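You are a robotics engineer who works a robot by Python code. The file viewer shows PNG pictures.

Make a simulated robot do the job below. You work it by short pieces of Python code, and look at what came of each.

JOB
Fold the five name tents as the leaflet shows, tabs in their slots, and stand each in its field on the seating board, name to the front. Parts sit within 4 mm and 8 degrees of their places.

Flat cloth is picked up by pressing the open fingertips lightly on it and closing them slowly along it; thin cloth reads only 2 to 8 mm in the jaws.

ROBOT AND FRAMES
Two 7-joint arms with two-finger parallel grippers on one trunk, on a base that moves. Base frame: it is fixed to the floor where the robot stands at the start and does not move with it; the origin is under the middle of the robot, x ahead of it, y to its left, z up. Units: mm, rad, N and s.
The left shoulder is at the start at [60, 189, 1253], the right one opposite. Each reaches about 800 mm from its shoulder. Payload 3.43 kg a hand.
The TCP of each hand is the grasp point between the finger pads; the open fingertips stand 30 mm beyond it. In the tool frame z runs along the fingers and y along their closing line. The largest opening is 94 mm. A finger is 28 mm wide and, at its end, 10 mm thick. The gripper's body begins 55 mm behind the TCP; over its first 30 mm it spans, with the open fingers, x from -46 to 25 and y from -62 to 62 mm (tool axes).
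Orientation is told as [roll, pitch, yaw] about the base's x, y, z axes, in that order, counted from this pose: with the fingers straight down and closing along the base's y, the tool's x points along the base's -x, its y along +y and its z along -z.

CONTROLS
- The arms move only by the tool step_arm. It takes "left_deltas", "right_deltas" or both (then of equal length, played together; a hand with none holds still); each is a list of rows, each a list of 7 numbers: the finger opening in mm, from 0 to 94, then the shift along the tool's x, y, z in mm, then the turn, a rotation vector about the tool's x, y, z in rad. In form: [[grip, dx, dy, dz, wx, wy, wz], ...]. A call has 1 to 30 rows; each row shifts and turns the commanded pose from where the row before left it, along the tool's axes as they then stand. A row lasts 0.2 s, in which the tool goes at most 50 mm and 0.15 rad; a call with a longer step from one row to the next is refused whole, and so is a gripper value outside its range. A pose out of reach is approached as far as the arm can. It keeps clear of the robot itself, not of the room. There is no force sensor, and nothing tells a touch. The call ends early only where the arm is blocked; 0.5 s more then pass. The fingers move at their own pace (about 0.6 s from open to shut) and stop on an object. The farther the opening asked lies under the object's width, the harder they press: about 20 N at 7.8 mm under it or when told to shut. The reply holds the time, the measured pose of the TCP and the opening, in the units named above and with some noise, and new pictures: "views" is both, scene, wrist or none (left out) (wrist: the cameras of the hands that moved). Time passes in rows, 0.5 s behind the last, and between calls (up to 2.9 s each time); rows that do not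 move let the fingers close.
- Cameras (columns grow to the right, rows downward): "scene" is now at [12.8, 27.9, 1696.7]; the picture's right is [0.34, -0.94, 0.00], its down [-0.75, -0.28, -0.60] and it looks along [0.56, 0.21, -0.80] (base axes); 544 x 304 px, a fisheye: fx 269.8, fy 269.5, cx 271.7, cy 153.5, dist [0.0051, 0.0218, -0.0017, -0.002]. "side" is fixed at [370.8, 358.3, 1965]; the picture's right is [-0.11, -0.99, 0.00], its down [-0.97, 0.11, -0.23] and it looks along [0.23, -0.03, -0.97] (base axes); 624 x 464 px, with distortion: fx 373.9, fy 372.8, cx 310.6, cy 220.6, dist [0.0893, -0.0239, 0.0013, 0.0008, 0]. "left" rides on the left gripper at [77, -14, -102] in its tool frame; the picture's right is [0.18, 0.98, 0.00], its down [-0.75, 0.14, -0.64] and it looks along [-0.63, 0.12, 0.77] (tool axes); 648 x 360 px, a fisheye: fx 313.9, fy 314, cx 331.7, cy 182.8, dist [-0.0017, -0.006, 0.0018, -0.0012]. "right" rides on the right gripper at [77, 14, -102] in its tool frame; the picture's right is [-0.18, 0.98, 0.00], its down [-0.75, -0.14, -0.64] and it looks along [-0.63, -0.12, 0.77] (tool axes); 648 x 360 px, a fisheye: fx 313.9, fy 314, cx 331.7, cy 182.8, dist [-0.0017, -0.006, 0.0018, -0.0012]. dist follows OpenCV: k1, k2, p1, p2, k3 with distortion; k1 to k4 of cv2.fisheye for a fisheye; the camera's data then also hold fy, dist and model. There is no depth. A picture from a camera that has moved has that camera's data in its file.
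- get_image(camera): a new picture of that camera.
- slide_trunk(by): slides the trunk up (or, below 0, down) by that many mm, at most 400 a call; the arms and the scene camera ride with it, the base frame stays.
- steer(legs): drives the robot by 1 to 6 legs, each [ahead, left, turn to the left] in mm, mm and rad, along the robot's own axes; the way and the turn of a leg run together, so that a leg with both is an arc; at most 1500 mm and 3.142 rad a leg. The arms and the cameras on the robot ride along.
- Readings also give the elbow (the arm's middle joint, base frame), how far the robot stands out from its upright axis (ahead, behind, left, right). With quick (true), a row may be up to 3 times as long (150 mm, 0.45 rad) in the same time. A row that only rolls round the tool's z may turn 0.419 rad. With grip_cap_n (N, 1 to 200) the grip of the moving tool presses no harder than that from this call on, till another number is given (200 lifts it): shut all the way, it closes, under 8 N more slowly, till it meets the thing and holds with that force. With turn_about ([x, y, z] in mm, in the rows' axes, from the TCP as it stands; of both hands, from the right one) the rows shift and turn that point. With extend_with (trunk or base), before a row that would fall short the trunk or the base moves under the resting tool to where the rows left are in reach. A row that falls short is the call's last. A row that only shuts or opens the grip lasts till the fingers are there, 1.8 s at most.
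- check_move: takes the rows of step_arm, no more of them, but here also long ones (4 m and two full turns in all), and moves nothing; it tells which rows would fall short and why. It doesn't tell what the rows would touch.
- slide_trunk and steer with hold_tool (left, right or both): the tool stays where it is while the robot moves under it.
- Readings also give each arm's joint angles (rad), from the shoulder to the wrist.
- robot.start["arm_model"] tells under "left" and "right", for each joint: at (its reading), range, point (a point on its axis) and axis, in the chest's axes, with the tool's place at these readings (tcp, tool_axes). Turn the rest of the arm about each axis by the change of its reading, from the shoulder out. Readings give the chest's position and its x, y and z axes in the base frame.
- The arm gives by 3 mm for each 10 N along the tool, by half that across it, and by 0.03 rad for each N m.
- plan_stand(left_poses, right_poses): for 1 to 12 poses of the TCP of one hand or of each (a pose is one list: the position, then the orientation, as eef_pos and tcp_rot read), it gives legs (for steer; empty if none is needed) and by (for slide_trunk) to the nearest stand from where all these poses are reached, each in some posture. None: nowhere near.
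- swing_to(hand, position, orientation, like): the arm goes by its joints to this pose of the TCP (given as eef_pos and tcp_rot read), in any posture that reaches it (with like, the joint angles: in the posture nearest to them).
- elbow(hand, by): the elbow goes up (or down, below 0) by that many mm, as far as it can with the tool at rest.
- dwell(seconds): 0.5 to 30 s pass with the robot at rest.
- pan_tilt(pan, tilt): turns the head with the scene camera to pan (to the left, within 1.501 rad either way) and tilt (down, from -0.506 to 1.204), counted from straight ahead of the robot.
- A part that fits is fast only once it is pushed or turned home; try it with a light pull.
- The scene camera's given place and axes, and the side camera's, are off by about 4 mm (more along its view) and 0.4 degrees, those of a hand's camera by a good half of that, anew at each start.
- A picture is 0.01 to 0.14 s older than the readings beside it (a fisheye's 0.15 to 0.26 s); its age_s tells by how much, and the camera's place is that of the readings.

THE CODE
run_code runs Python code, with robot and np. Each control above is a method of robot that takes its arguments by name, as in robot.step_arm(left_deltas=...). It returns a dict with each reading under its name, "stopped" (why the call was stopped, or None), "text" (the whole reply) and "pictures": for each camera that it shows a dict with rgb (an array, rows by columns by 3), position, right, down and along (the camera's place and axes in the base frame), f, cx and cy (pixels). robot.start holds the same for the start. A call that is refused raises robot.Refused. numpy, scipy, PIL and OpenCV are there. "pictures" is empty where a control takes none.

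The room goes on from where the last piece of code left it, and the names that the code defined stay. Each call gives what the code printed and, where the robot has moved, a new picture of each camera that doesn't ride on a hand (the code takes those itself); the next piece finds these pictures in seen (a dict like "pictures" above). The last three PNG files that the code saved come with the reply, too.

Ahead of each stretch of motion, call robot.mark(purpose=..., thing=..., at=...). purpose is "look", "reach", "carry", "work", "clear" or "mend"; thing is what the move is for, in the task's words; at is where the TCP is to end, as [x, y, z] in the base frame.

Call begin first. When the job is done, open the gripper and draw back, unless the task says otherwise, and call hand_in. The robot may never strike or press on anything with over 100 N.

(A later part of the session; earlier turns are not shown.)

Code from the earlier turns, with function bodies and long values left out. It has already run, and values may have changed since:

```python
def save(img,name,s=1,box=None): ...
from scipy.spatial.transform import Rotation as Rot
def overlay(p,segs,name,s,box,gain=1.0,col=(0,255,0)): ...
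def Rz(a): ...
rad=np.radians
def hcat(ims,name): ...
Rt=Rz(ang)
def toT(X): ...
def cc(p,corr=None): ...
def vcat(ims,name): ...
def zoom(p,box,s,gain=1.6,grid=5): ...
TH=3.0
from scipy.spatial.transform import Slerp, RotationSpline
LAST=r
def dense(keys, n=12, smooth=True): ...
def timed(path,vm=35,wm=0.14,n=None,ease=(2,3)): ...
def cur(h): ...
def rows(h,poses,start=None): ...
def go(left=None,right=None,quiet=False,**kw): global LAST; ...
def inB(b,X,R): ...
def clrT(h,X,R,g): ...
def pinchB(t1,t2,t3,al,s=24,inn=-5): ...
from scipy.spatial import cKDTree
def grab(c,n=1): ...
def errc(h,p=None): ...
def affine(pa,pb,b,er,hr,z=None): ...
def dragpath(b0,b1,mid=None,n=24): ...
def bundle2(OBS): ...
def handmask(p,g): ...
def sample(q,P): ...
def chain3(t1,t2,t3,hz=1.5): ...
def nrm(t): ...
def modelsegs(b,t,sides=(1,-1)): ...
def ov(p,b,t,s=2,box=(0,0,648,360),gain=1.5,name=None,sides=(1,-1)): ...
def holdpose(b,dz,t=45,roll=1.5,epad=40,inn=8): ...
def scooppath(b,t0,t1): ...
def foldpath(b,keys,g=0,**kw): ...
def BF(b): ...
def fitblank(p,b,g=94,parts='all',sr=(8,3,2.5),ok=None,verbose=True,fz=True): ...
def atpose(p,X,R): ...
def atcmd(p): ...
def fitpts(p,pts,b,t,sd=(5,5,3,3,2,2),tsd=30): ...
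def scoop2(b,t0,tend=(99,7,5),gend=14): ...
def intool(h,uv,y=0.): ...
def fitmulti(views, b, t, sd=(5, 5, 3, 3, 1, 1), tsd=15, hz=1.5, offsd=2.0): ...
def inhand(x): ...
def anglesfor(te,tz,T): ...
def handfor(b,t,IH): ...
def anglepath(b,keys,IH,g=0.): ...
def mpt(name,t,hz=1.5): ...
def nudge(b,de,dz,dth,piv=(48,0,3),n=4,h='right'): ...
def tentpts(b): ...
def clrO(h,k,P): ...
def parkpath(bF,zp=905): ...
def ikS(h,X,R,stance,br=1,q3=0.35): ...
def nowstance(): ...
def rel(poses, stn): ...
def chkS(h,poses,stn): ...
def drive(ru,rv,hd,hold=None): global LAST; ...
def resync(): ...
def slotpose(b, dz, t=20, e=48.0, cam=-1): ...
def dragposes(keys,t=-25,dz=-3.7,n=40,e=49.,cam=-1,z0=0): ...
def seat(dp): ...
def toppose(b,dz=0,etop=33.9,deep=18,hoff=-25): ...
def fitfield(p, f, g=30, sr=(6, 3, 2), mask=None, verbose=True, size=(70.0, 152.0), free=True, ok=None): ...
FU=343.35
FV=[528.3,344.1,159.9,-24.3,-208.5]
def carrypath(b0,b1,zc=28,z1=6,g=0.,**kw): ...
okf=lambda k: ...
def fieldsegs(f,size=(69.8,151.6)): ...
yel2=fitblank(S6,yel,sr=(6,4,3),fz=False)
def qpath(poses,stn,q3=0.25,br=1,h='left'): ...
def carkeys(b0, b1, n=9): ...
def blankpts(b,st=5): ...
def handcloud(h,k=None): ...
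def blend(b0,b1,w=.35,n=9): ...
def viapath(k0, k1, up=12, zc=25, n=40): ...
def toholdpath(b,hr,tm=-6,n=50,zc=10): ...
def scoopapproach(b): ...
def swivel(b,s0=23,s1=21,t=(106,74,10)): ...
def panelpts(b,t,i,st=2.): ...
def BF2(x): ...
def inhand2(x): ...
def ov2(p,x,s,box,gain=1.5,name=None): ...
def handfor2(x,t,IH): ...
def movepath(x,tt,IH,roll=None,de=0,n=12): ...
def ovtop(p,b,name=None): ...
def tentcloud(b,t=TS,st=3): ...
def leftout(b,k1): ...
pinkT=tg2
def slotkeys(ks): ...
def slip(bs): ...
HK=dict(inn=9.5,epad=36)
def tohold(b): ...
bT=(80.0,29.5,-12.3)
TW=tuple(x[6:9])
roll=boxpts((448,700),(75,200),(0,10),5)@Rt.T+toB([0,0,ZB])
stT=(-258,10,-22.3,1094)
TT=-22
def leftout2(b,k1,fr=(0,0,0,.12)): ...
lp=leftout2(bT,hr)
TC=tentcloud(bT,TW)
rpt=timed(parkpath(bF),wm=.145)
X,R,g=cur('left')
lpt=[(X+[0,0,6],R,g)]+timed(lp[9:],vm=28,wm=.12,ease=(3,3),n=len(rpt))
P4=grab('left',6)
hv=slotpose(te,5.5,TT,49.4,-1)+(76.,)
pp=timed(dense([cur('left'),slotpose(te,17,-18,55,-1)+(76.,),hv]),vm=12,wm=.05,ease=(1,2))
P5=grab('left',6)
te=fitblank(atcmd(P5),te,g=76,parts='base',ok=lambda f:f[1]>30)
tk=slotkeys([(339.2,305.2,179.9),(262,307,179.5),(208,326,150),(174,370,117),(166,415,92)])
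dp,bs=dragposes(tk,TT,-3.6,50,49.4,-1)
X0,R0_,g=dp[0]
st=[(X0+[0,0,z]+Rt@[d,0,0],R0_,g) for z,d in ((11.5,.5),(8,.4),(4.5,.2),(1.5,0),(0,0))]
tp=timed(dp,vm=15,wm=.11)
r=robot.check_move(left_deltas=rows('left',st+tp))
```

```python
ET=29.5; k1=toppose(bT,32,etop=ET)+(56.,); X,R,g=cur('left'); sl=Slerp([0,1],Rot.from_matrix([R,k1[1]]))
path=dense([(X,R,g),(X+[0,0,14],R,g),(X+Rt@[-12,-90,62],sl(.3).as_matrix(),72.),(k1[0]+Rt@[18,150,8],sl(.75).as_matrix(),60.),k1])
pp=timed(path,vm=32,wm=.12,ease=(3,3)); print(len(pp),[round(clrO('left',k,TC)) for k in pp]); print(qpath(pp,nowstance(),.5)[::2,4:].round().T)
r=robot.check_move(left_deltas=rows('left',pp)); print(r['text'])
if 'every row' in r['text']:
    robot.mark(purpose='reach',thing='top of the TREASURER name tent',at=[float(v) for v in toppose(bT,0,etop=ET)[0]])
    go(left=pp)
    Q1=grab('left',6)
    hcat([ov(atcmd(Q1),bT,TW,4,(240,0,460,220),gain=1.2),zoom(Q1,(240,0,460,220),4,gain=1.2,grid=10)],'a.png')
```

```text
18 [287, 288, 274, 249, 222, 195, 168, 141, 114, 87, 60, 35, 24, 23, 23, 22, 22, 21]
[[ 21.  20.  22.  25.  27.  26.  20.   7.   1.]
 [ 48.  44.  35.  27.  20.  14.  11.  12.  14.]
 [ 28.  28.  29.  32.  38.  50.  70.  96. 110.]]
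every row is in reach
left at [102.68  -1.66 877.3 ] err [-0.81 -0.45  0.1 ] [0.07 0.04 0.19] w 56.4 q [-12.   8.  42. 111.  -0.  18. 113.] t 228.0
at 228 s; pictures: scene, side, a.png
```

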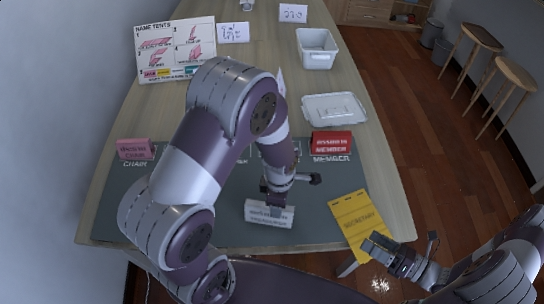

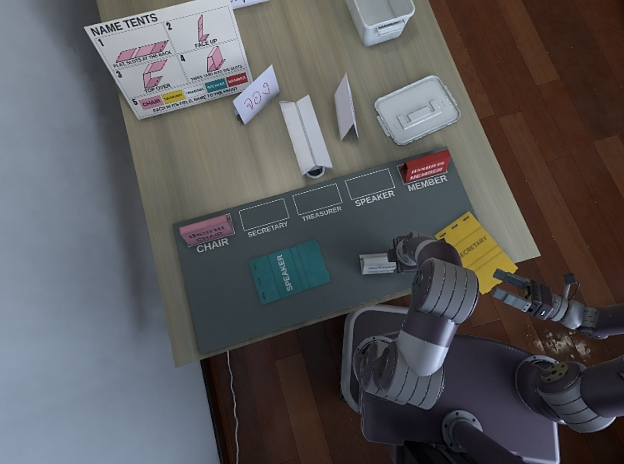

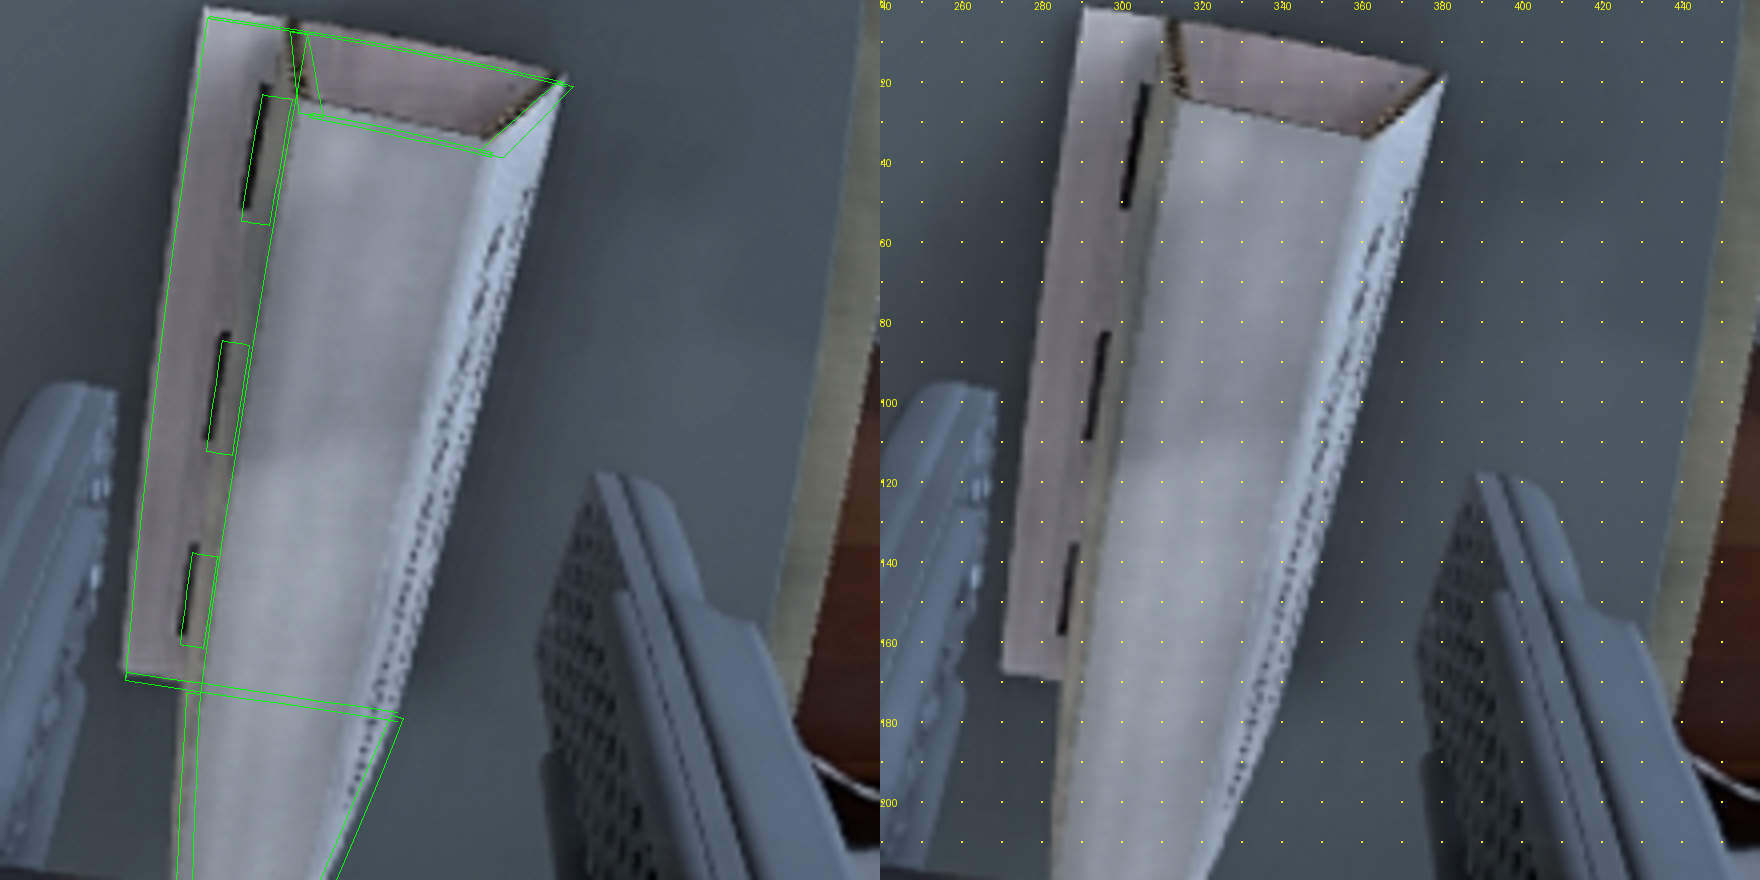

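```python
d=Rz(rad(bT[2]))@[0.5,-1.7,0]; bT=(bT[0]+d[0],bT[1]+d[1],bT[2]); ET=30.2
dn=[toppose(bT,z,etop=ET)+(g,) for z,g in ((24,54),(13,50),(4,47),(0,45))]
go(left=dn+[dn[-1][:2]+(0.,)],grip_cap_n=5)
tg=(FU-0.5,FV[2],0)
cp=timed(carrypath(bT,tg,zc=26,z1=6,etop=ET),vm=26,wm=.1,ease=(3,4))
if 27<LAST['left_width']<35:
    robot.mark(purpose='carry',thing='TREASURER name tent',at=[float(v) for v in toppose(tg,0,etop=ET)[0]])
    go(left=cp)
Q3=grab('left',6)
im=overlay(cc(atcmd(Q3)),fieldsegs((374.3,FV[2],0))+modelsegs(tg+(6,),TW,(-1,)),'a.png',6,(250,0,430,150),1.2)
```

```text
left at [105.05  -2.6  845.3 ] err [0.75 0.52 0.1 ] [0.32 0.11 0.24] w 30.3 q [-13.  13.  45. 108.  -1.  14. 113.] t 231.3
left at [373.91 135.34 850.5 ] err [ 0.86  0.44 -0.7 ] [ 0.11 -0.   -0.03] w 30.3 q [19. 50. 21. 61. -0. 47. 93.] t 235.0
at 235 s; pictures: scene, side, a.png
```

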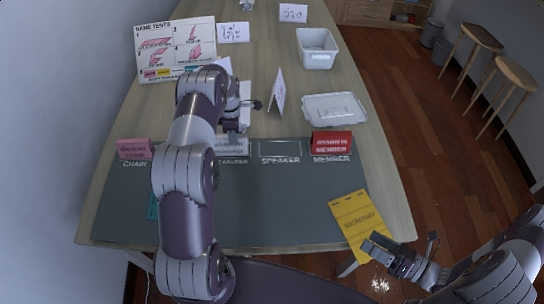

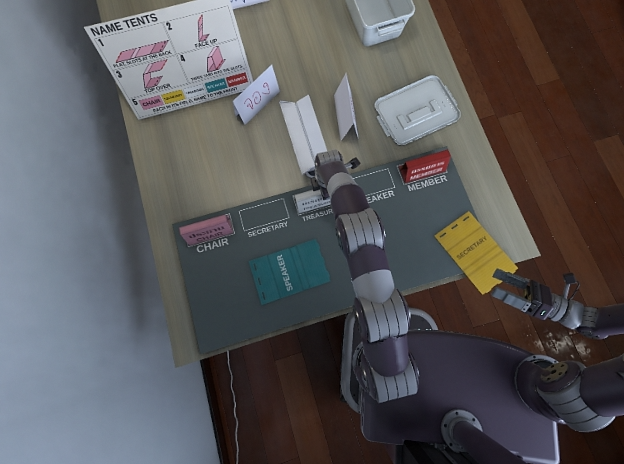

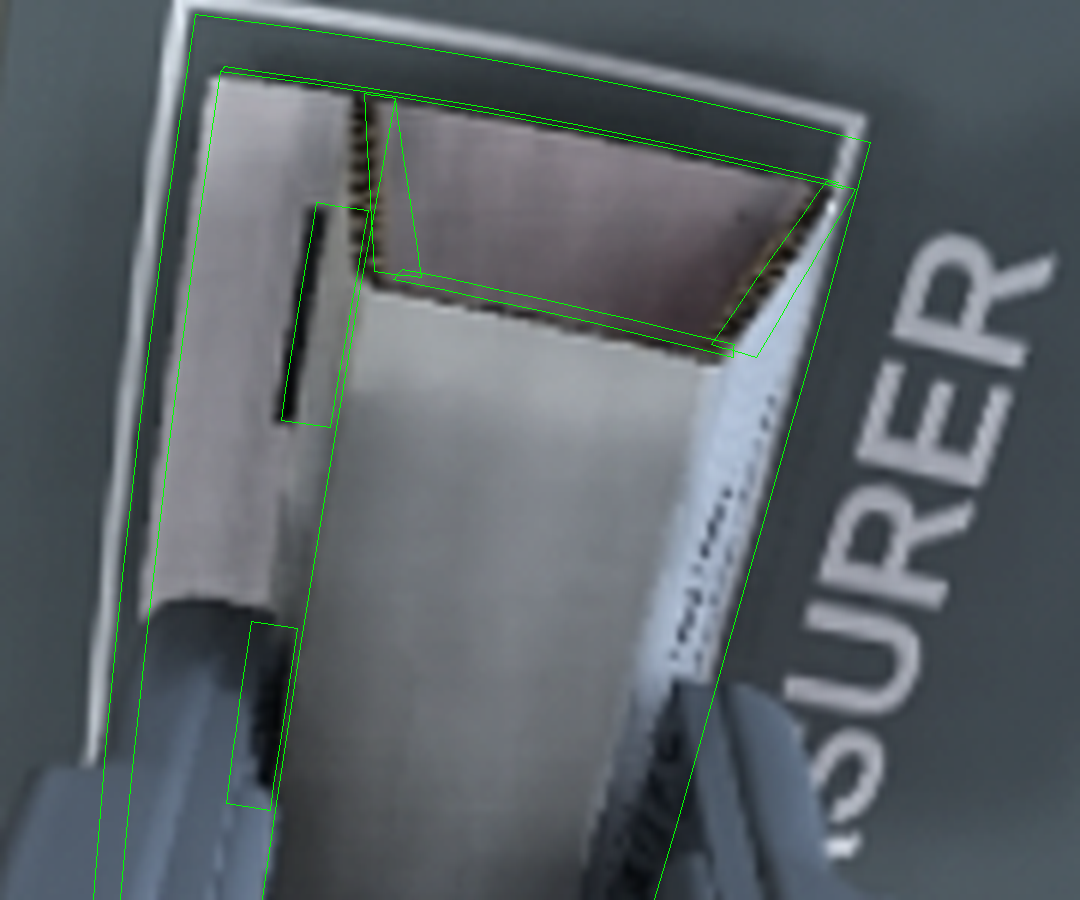

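```python
tg2=(FU+0.5,FV[2]-2.0,0); X,R,g=cur('left'); k=toppose(tg2,0,etop=ET)
go(left=[(k[0]+(X-k[0])*[f,f,0]+[0,0,z],k[1],0.) for f,z in ((.25,3.5),(0,1),(0,-0.6))])
P2=grab('left',6); whiteT=tg2
im=overlay(cc(atcmd(P2)),fieldsegs((375.8,FV[2]-1.6,0))+fieldsegs((375.8,FV[2]-1.6,0,TH),(61.9,143.4)),'a.png',6,(250,0,430,150),1.2)
# next: the yellow blank
stY=(-304,-28,-22.3,1094); Hy=(78,-222,-15)
ks=blend(yel2[:3],Hy,0.3); dp,bs=dragposes(ks,20,-3.2,9,46.5,-1); slip(bs); print(qpath(dp,stY)[:,4:].round().T)
```

```text
left at [374.84 133.75 845.7 ] err [0.79 0.85 1.1 ] [ 0.11 -0.06 -0.03] w 30.3 q [19. 51. 21. 61. -0. 47. 94.] t 235.8
along,across [-32.03   3.31] R 54.80106085928211
 R [54. 54. 54. 54. 55. 55. 55. 54.] 
 across/along [0.2 0.2 0.1 0.1 0.1 0.1 0.  0. ]
[[-38. -41. -43. -46. -49. -52. -56. -61. -66.]
 [ 32.  29.  27.  25.  22.  20.  18.  16.  14.]
 [106. 105. 104. 103. 102. 102. 102. 103. 104.]]
at 236 s; pictures: scene, side, a.png
```

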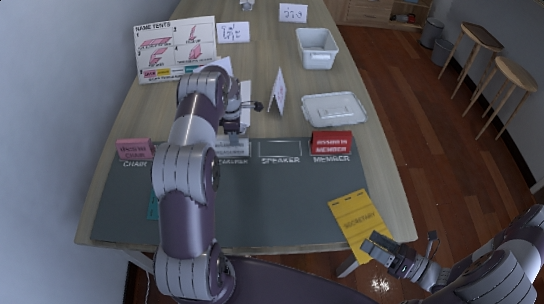

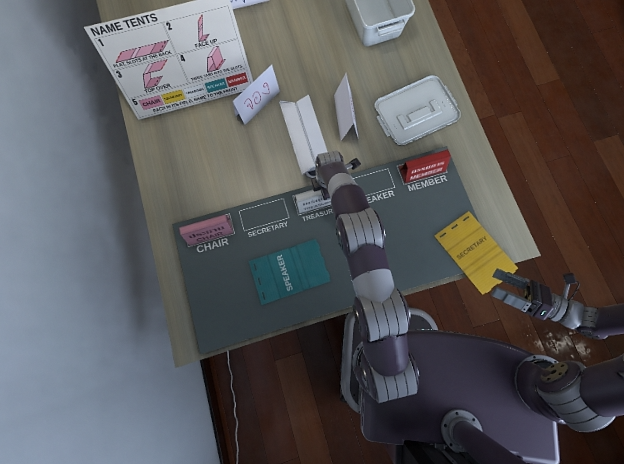

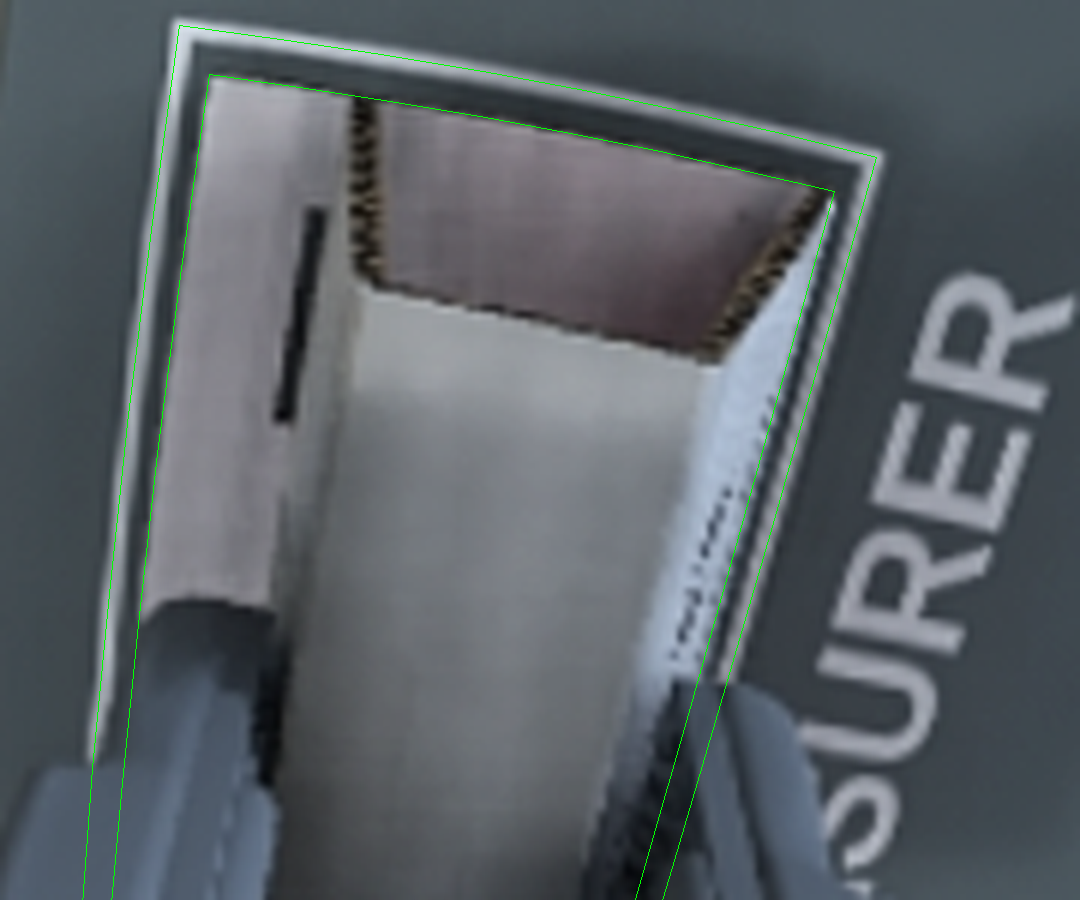

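```python
hov=slotpose(yel2[:3],30,18,46.5,-1)+(76.,); hr=rel([hov],stY)[0]; print(toT(hr[0]))
print('hands',[round(clrO('left',k,handcloud('right'))) for k in rel(dp,stY)+[hr]])
X,R,g=cur('left'); sl=Slerp([0,1],Rot.from_matrix([R,hr[1]]))
path=[(X,R,56.),(X+[0,0,26],R,58.),(X+Rt@[-42,-22,42],sl(.1).as_matrix(),64.),(X+Rt@[-115,-150,26],sl(.5).as_matrix(),72.),hr]
pp=[(X,R,46.),(X,R,56.)]+timed(dense(path),vm=30,wm=.12,ease=(1,3)); print(len(pp))
print([round(clrO('left',k,tentcloud(whiteT,TW))) for k in pp[1:]], min(round(clrO('left',k,tentcloud((FU+1,FV[4],0)))) for k in pp))
r=robot.check_move(left_deltas=rows('left',pp)); print(r['text'])
```

```text
[ 205.26 -197.46  828.36]
hands [75, 68, 64, 59, 58, 58, 60, 64, 69, 84]
19
[11, 15, 19, 22, 22, 28, 50, 79, 108, 138, 160, 179, 197, 217, 237, 253, 263, 269] 87
every row is in reach
at 236 s; pictures: scene, side
```

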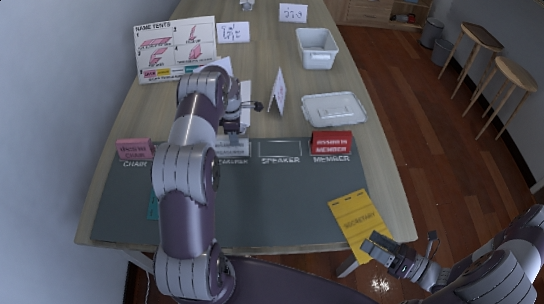

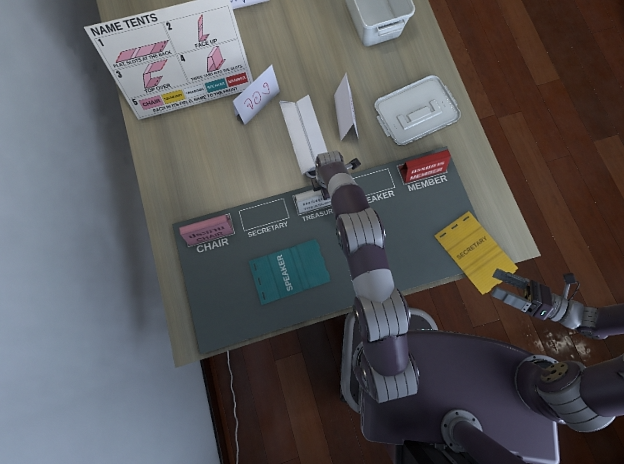

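```python
robot.mark(purpose='clear',thing='TREASURER name tent',at=[float(v) for v in hr[0]])
go(left=pp)
robot.mark(purpose='reach',thing='SECRETARY name tent blank',at=[float(v) for v in slotpose(yel2[:3],0,20,46.5,-1)[0]])
drive(*stY[:3])
P4=grab('left',6); ye=fitblank(atcmd(P4),yel2,g=76)
hv=slotpose(ye[:3]+(ye[3]/2,),5,20,46.5,-1)+(76.,)
go(left=timed(dense([cur('left'),hv]),vm=12,ease=(1,2)))
P5=grab('left',6); ye=fitblank(atcmd(P5),ye,g=76); print(errc('left',P5))
ov(atcmd(P5),ye,(0,0,0),2.2,name='a.png',gain=1.1)
```

```text
left at [ 206.9  -197.47  829.4 ] err [ 1.64 -0.02  1.04] [ 0.05 -0.15 -0.15] w 75.5 q [-31.  45.  30.  67. -30.  36.  96.] t 240.4
stopped None stance [-305.3  -27.1  -22.3 1095.8] t 242.0
left [ 160.81 -231.96  827.96] [-31.  45.  30.  67. -30.  36.  96.]
right [ -96.83 -277.69  905.65] [  45.   34.   49.  110. -111.  -75. -149.]
left [ 113.11 -251.95   18.73   -1.27] {('edge', 0, -1): (6, -0.04), ('edge', 0, 1): (10, -0.01), ('edge', 1, 0): (17, 0.11), ('line', 0): (2, 0.19), ('send', 0, -1): (6, 0.04), ('send', 0, 1): (6, 0.02), ('slot', 1, 0): (9, -0.23)}
left at [ 159.65 -236.31  800.  ] err [-0.24 -0.23 -0.54] [ 0.18  0.13 -0.24] w 75.5 q [-32.  49.  31.  64. -34.  35. 102.] t 243.1
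left [ 112.5  -254.82   19.24   -3.91] {('edge', 0, -1): (7, 0.05), ('edge', 0, 1): (12, -0.03), ('edge', 1, 0): (9, 0.19), ('line', 0): (7, -0.03), ('send', 0, -1): (6, 0.06), ('send', 0, 1): (6, 0.19), ('slot', 1, 0): (3, -0.31)}
(array([-0.29,  0.25,  0.37]), array([ 0.13,  0.23, -0.18]), array([0., 0., 0.]))
at 243 s; pictures: scene, side, a.png
```

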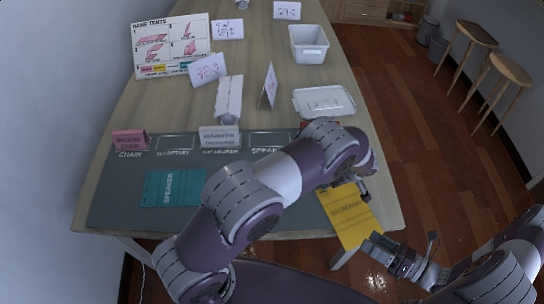

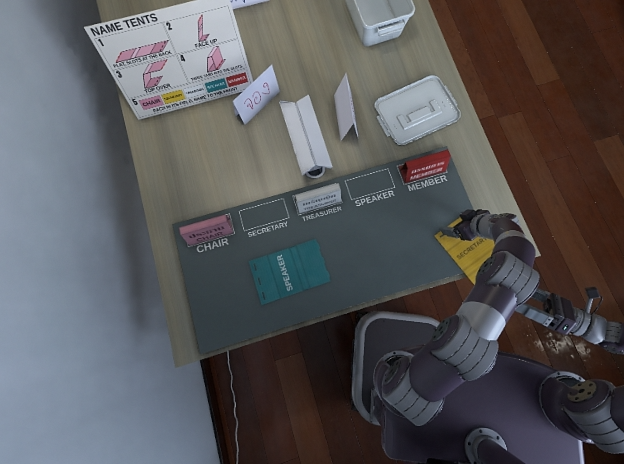

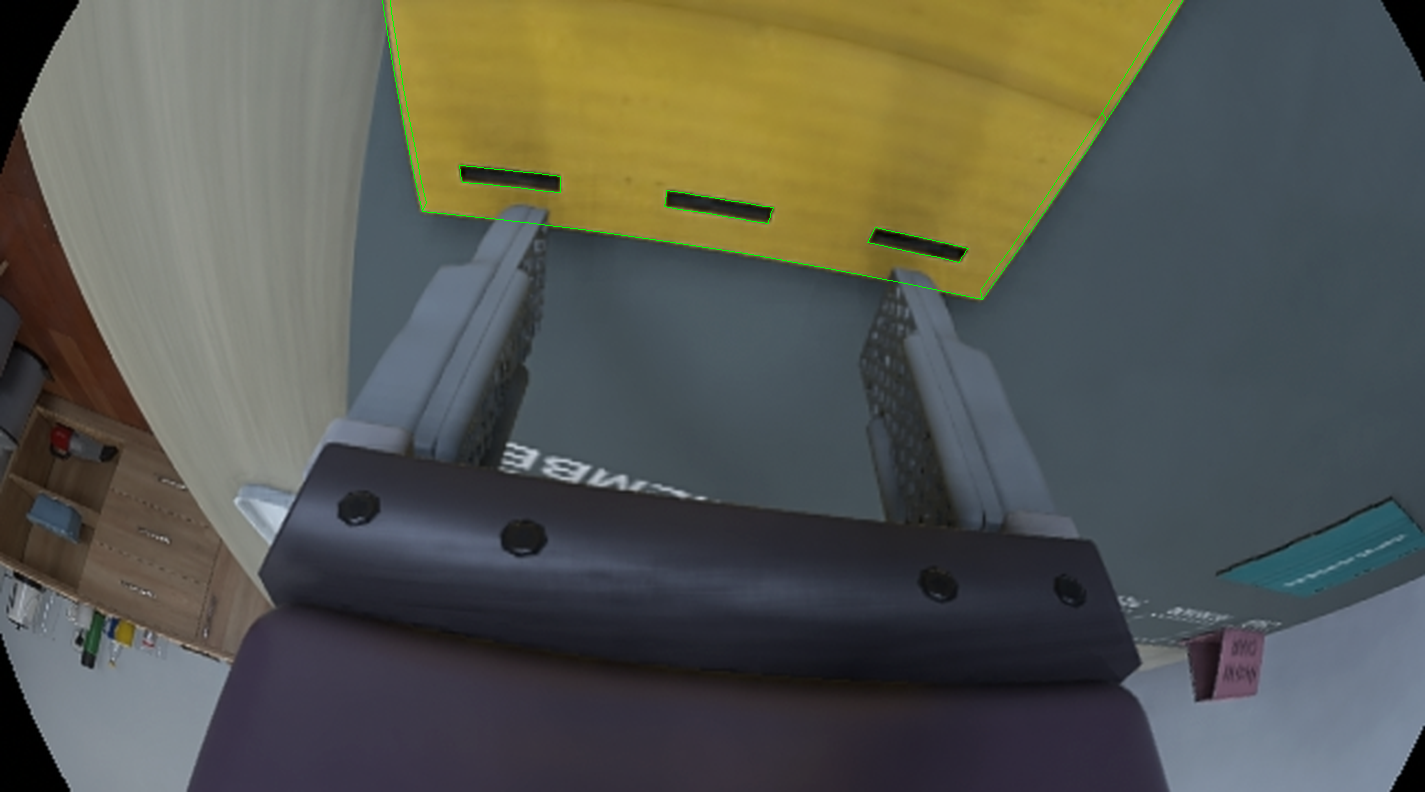

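```python
P5=grab('left',6); ye=fitblank(atcmd(P5),ye,g=76); print(errc('left',P5), P5.get('age_s'))
```

```text
left [ 112.41 -254.84   19.18   -3.9 ] {('edge', 0, -1): (7, -0.04), ('edge', 0, 1): (12, 0.01), ('edge', 1, 0): (9, 0.1), ('line', 0): (7, -0.2), ('send', 0, -1): (6, 0.21), ('send', 0, 1): (6, 0.04), ('slot', 1, 0): (3, -0.18)}
(array([-0.29,  0.25,  0.37]), array([ 0.13,  0.23, -0.18]), array([0., 0., 0.])) 0.219
at 243 s; pictures: none, as the robot has not moved
```

```python
Hy=(77.5,-223,-15)
ks=blend(ye[:3],Hy,0.3); dp,bs=dragposes(ks,20,-3.2,30,46.5,-1)
dp=[(X+[0,0,-3.6+0.6*i/29],R,g) for i,(X,R,g) in enumerate(dp)]
pp=seat(dp)+timed(dp,vm=8,wm=.08); print(len(pp))
robot.mark(purpose='carry',thing='SECRETARY name tent blank',at=[float(v) for v in dp[-1][0]])
go(left=pp)
P6=grab('left',6); ye2=fitblank(atcmd(P6),Hy+(-3,),g=76); print(errc('left',P6)); fitblank(P6,Hy,g=76)
ov(atcmd(P6),ye2,(0,0,0),2.2,name='a.png',gain=1.1)
```

```text
along,across [-34.23   4.96] R 57.391390669420794
13
left at [ 125.14 -237.74  794.  ] err [-0.08 -1.95  4.02] [-0.27 -0.4   0.35] w 75.5 q [-33.  40.  40.  73. -51.  17.  89.] t 246.3
left [  77.96 -222.72  -14.83   -4.42] {('edge', 0, -1): (8, 0.01), ('edge', 0, 1): (12, -0.02), ('edge', 1, 0): (9, -0.02), ('line', 0): (12, 0.01), ('send', 0, -1): (2, 0.28), ('send', 0, 1): (2, -0.03), ('slot', 1, 0): (3, -0.26)}
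(array([ 1.27, -1.49,  3.43]), array([-0.19, -0.46,  0.42]), array([0., 0., 0.]))
left [  79.41 -224.88  -14.15   -1.1 ] {('edge', 0, -1): (9, 0.03), ('edge', 0, 1): (12, -0.07), ('edge', 1, 0): (9, 0.22), ('line', 0): (13, -0.04), ('send', 0, -1): (2, 0.04), ('send', 0, 1): (2, -0.04), ('slot', 1, 0): (3, -0.27)}
at 246 s; pictures: scene, side, a.png
```

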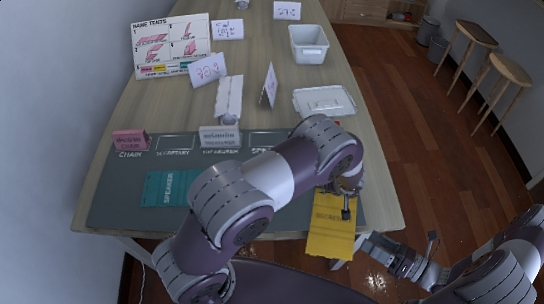

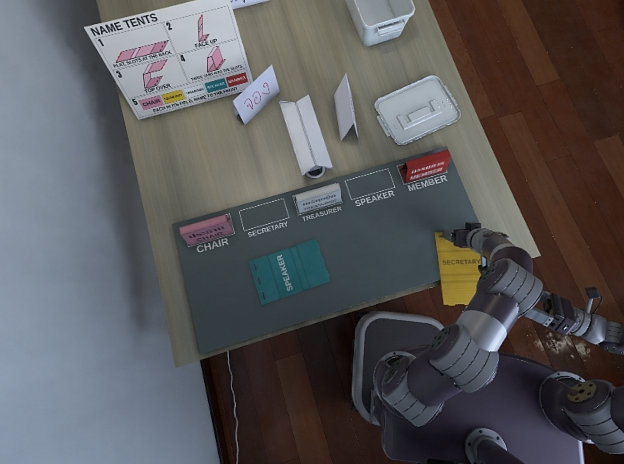

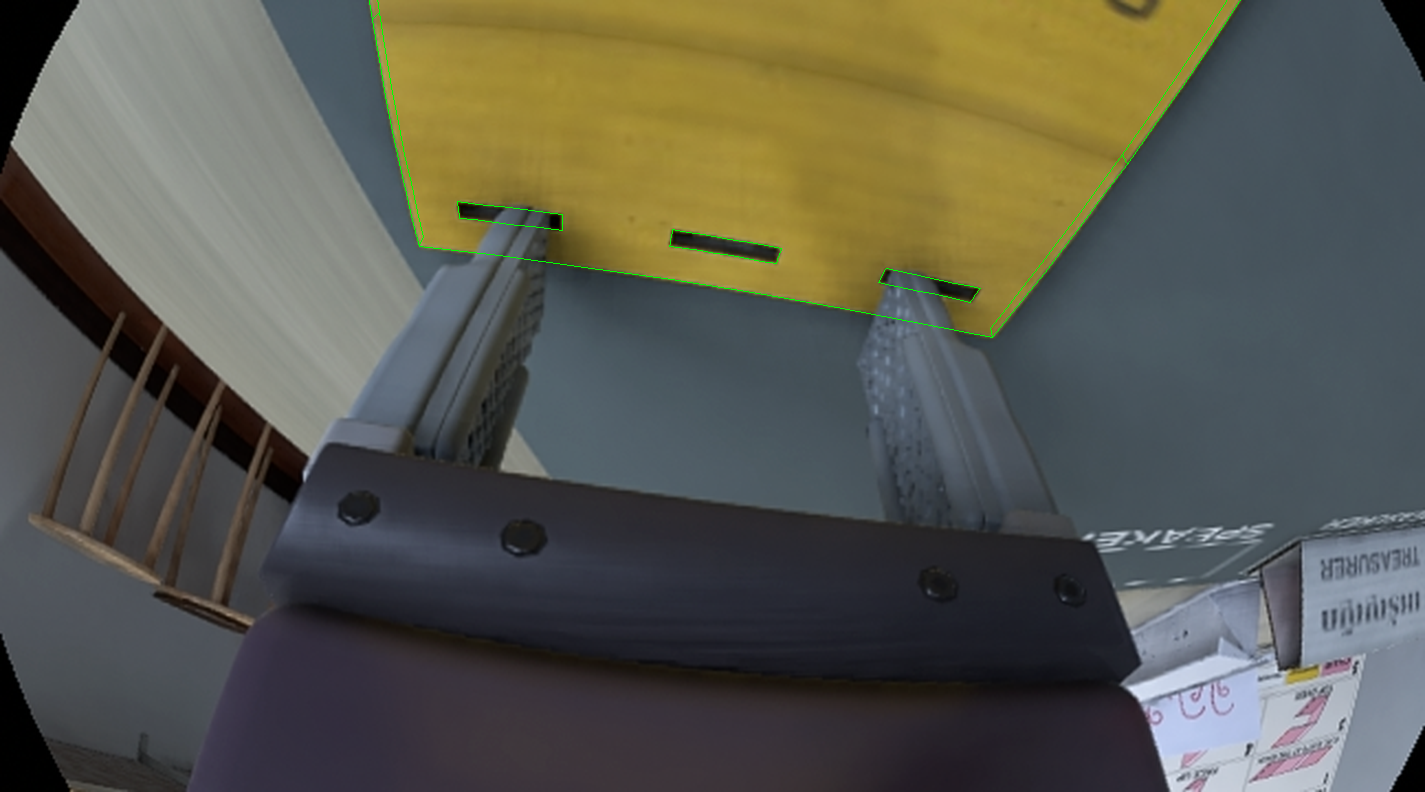

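```python
b=(78.3,-223.3,-14.7)
pp=tohold(b); n=len(pp); pp=[(X+[0,0,3*max(0,1-i/10)],R,g) for i,(X,R,g) in enumerate(pp)]; print([round(clrT('left',*k)) for k in pp], min(round(clrO('left',k,handcloud('right'))) for k in pp))
r=robot.check_move(left_deltas=rows('left',pp)); print(r['text'])
if 'every row' in r['text'] and min(clrT('left',*k) for k in pp[1:])>6:
    robot.mark(purpose='reach',thing='base panel of the SECRETARY blank',at=[float(v) for v in holdpose(b,0,**HK)[0]])
    go(left=pp)
    P7=grab('left',6); bL=fitblank(atcmd(P7),b); R8=grab('right',6); bRr=fitblank(atcmd(R8),b,g=83); print(errc('left',P7))
    vcat([ov(atcmd(P7),bL,(0,0,0),1.7,gain=1.1),ov(atcmd(R8),b,(0,0,0),1.7,gain=1.1)],'a.png')
```

```text
[2, 8, 15, 20, 25, 25, 23, 20, 17, 14, 12, 12, 12, 13, 11, 8, 8, 8] 65
every row is in reach
left at [ 175.79 -172.98  805.9 ] err [-1.12  0.19  2.22] [-0.05  0.02  0.13] w 91.5 q [ 0. 52. 28. 79. 78. 46. 28.] t 250.3
left [  79.19 -223.15  -14.65   -0.93] {('edge', 0, -1): (21, 0.02), ('edge', 0, 1): (20, -0.01), ('edge', 1, 0): (14, 0.01), ('line', -74.6): (17, -0.0), ('line', -96.5): (17, -0.0), ('line', 0): (12, 0.13), ('send', 0, -1): (6, 0.27), ('send', 0, 1): (4, 0.23), ('slot', 1, 0): (8, -0.49)}
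right [  76.9  -224.44  -14.75    1.42] {('edge', 0, -1): (22, 0.02), ('edge', 0, 1): (26, -0.01), ('edge', 1, 0): (8, 0.13), ('line', -74.6): (4, 0.49), ('line', -96.5): (1, 0.76), ('line', 0): (17, -0.0), ('send', 0, -1): (6, 0.27), ('send', 0, 1): (6, 0.48), ('slot', 1, 0): (9, -0.25)}
(array([-1.42,  1.16, -0.34]), array([-0.1 ,  0.04,  0.21]), array([0., 0., 0.]))
at 250 s; pictures: scene, side, a.png
```

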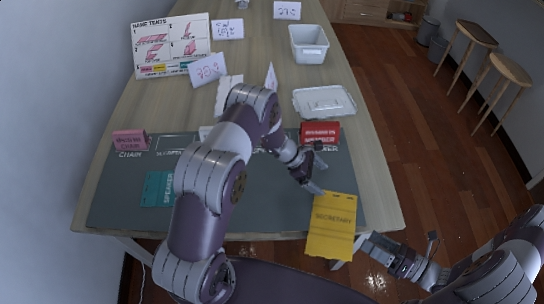

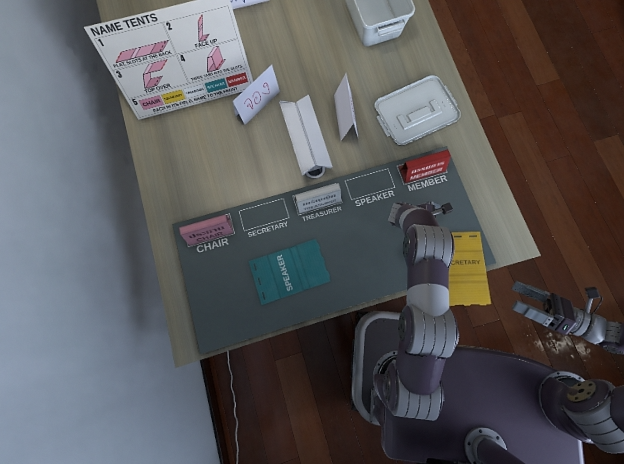

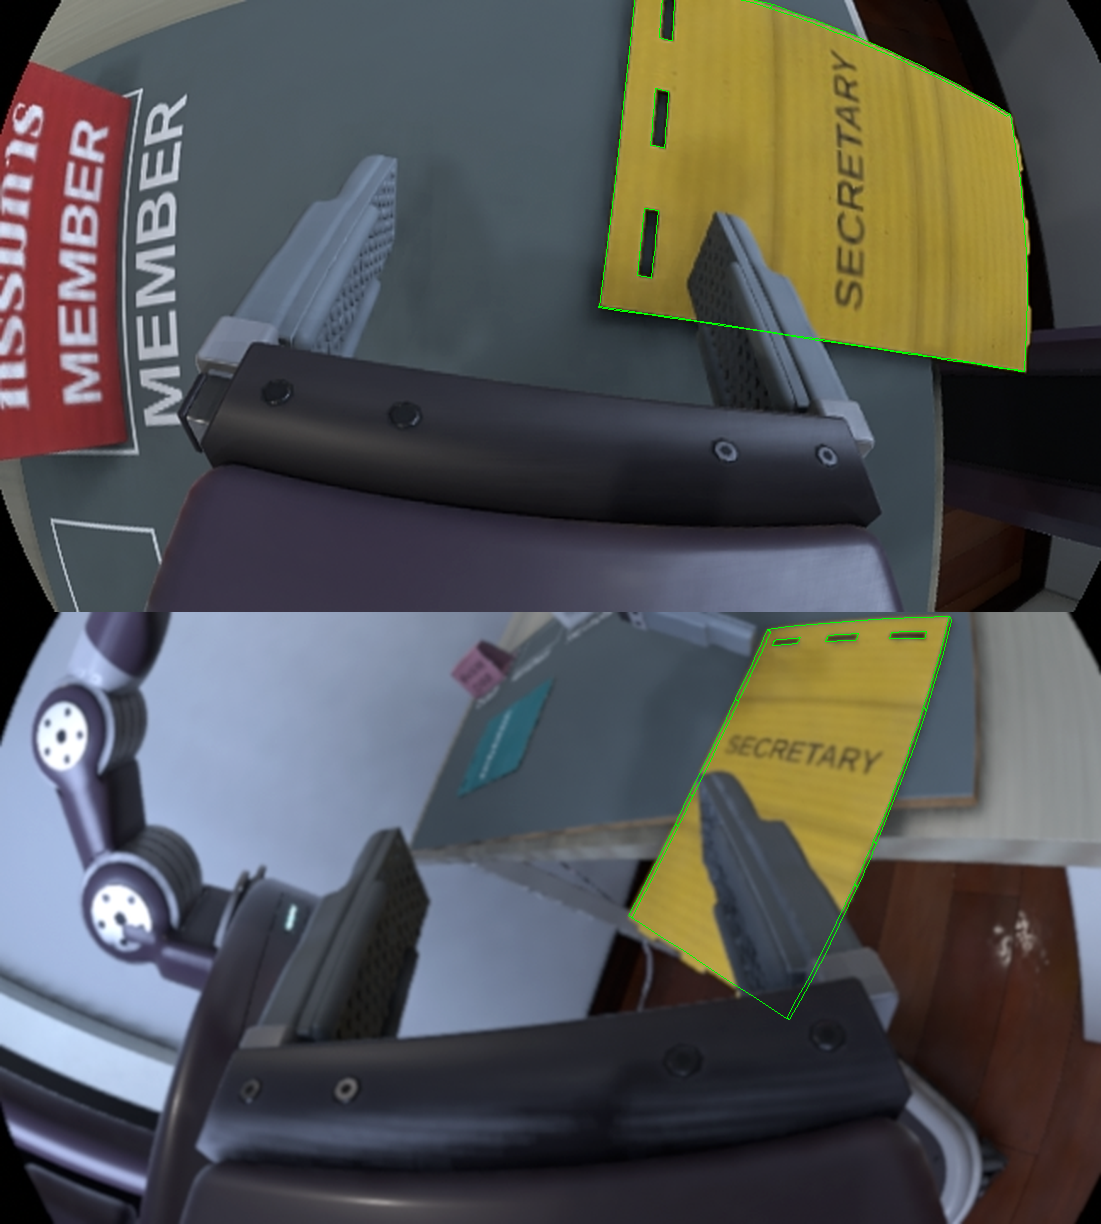

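```python
b=(77.9,-223.9,-14.7); HK2=dict(inn=9.5,epad=35.5)
ap=timed(scoopapproach(b),vm=30,ease=(1,1)); Bp=blankpts(b,3); print(min(clrO('right',k,Bp) for k in scoopapproach(b)[:-6]),min(round(clrT('right',*k)) for k in ap))
lp=[holdpose(bL,z,**HK2)+(94.,) for z in (5,2,-1,-3.5,-6,-7.8)]
robot.mark(purpose='reach',thing='SECRETARY blank: hold its base, finger under its back panel',at=[float(v) for v in ap[-1][0]])
ok=go(left=lp,right=ap)
sp=timed(scooppath(b,-7,45),vm=14,wm=.1,ease=(1,1))
robot.mark(purpose='work',thing='fold the face of the SECRETARY tent up',at=[float(v) for v in inB(b,*pinchB(99,7,5,0))[0]])
P8=grab('left',4); bb0=fitblank(P8,b,sr=(4,3,2))
if ok: go(right=sp)
P9=grab('left',4); R9=grab('right',4); bb=fitblank(P9,bb0,parts='base',sr=(5,3,2),fz=False)
vcat([ov(P9,bb,(40,9,5),1.7,gain=1.1),ov(atcmd(R9),b,(40,9,5),1.7,gain=1.1)],'a.png')
```

```text
10.895424152085928 42
left at [ 177.75 -171.72  793.3 ] err [0.48 1.09 6.35] [-0.41  1.53  0.3 ] w 93.9 q [ 1. 55. 27. 77. 77. 47. 29.] t 253.2
right at [ -89.41 -277.54  709.7 ] err [1.61 2.32 1.3 ] [-0.16 -0.02 -0.09] w 82.3 q [  43.   77.   48.   71. -109.  -75. -151.] t 253.2
left [  78.17 -223.14  -14.63    0.04] {('edge', 0, -1): (19, -0.0), ('edge', 0, 1): (21, 0.01), ('edge', 1, 0): (13, 0.0), ('line', -74.6): (17, -0.02), ('line', -96.5): (17, -0.01), ('line', 0): (12, 0.24), ('send', 0, -1): (6, 0.26), ('send', 0, 1): (4, 0.24), ('slot', 1, 0): (7, -0.25)}
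right at [ -48.94 -291.94  836.8 ] err [-0.03  0.46  0.38] [-0.04 -0.1   0.06] w 82.3 q [  36.   48.   50.   92. -103.  -77. -151.] t 256.1
left [  78.25 -223.19  -14.54    0.04] {('edge', 0, 1): (4, -0.05), ('edge', 1, 0): (13, 0.17), ('send', 0, -1): (6, 0.05), ('send', 0, 1): (4, 0.2), ('slot', 1, 0): (7, -0.33)}
at 256 s; pictures: scene, side, a.png
```

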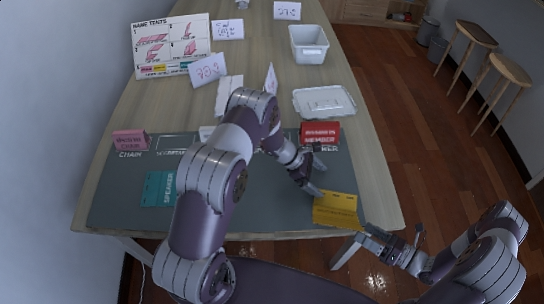

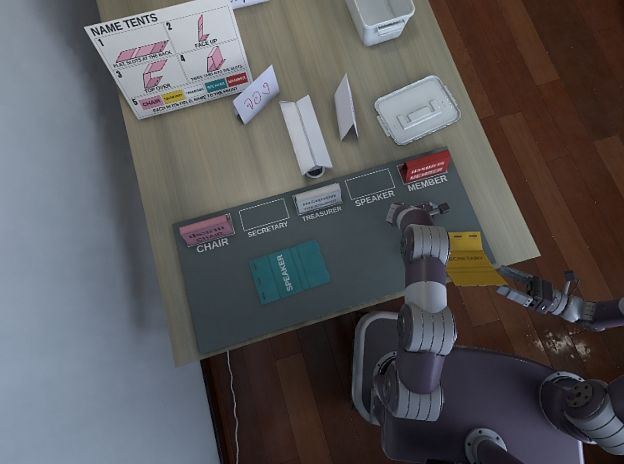

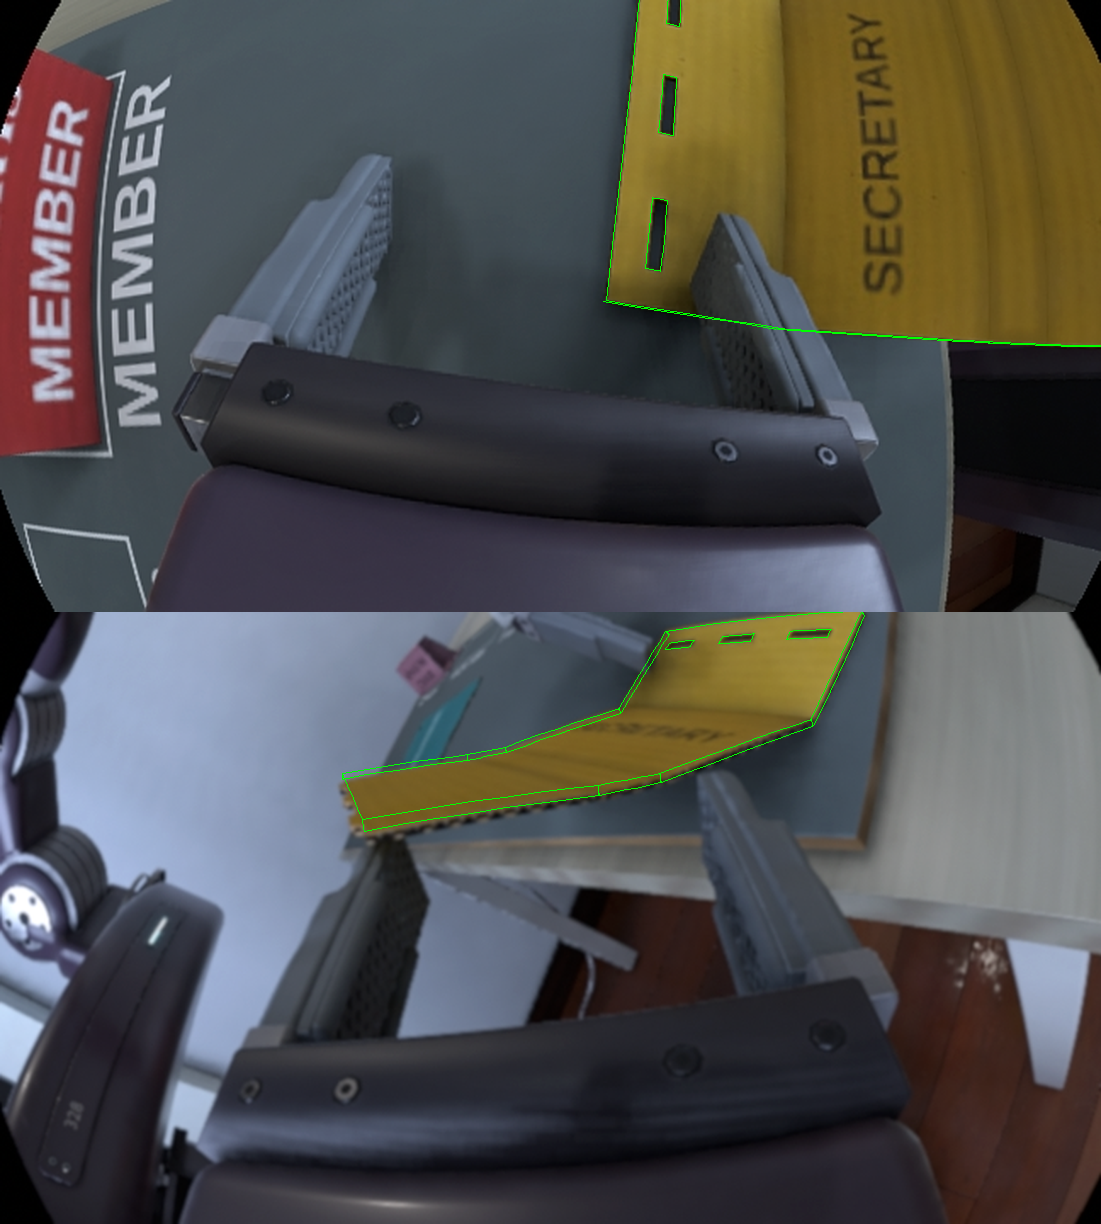

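```python
b2=(78.5,-223.9,-14.4)
s2=timed(dense([cur('right')]+scoop2(b2,50)[::4],n=3),vm=14,wm=.11,ease=(1,3))
go(right=s2)
Pa=grab('left',6); Ra=grab('right',6); bb=fitblank(Pa,bb,parts='base',sr=(5,3,2),fz=False)
hcat([zoom(Ra,(260,0,470,240),4,gain=1.3,grid=10),ov(atcmd(Ra),b2,(98,4.5,3),4,(260,0,470,240),gain=1.3)],'a.png')
```

```text
right at [  85.08 -304.02  881.3 ] err [0.17 0.71 2.46] [ 0.1  -0.13 -0.01] w 14.0 q [  16.   68.   28.   58. -111. -100. -135.] t 259.5
left [  78.5  -223.72  -14.03    0.04] {('edge', 0, 1): (4, 0.03), ('edge', 1, 0): (13, 0.12), ('send', 0, -1): (6, 0.21), ('send', 0, 1): (4, 0.16), ('slot', 1, 0): (7, -0.35)}
at 259 s; pictures: scene, side, a.png
```

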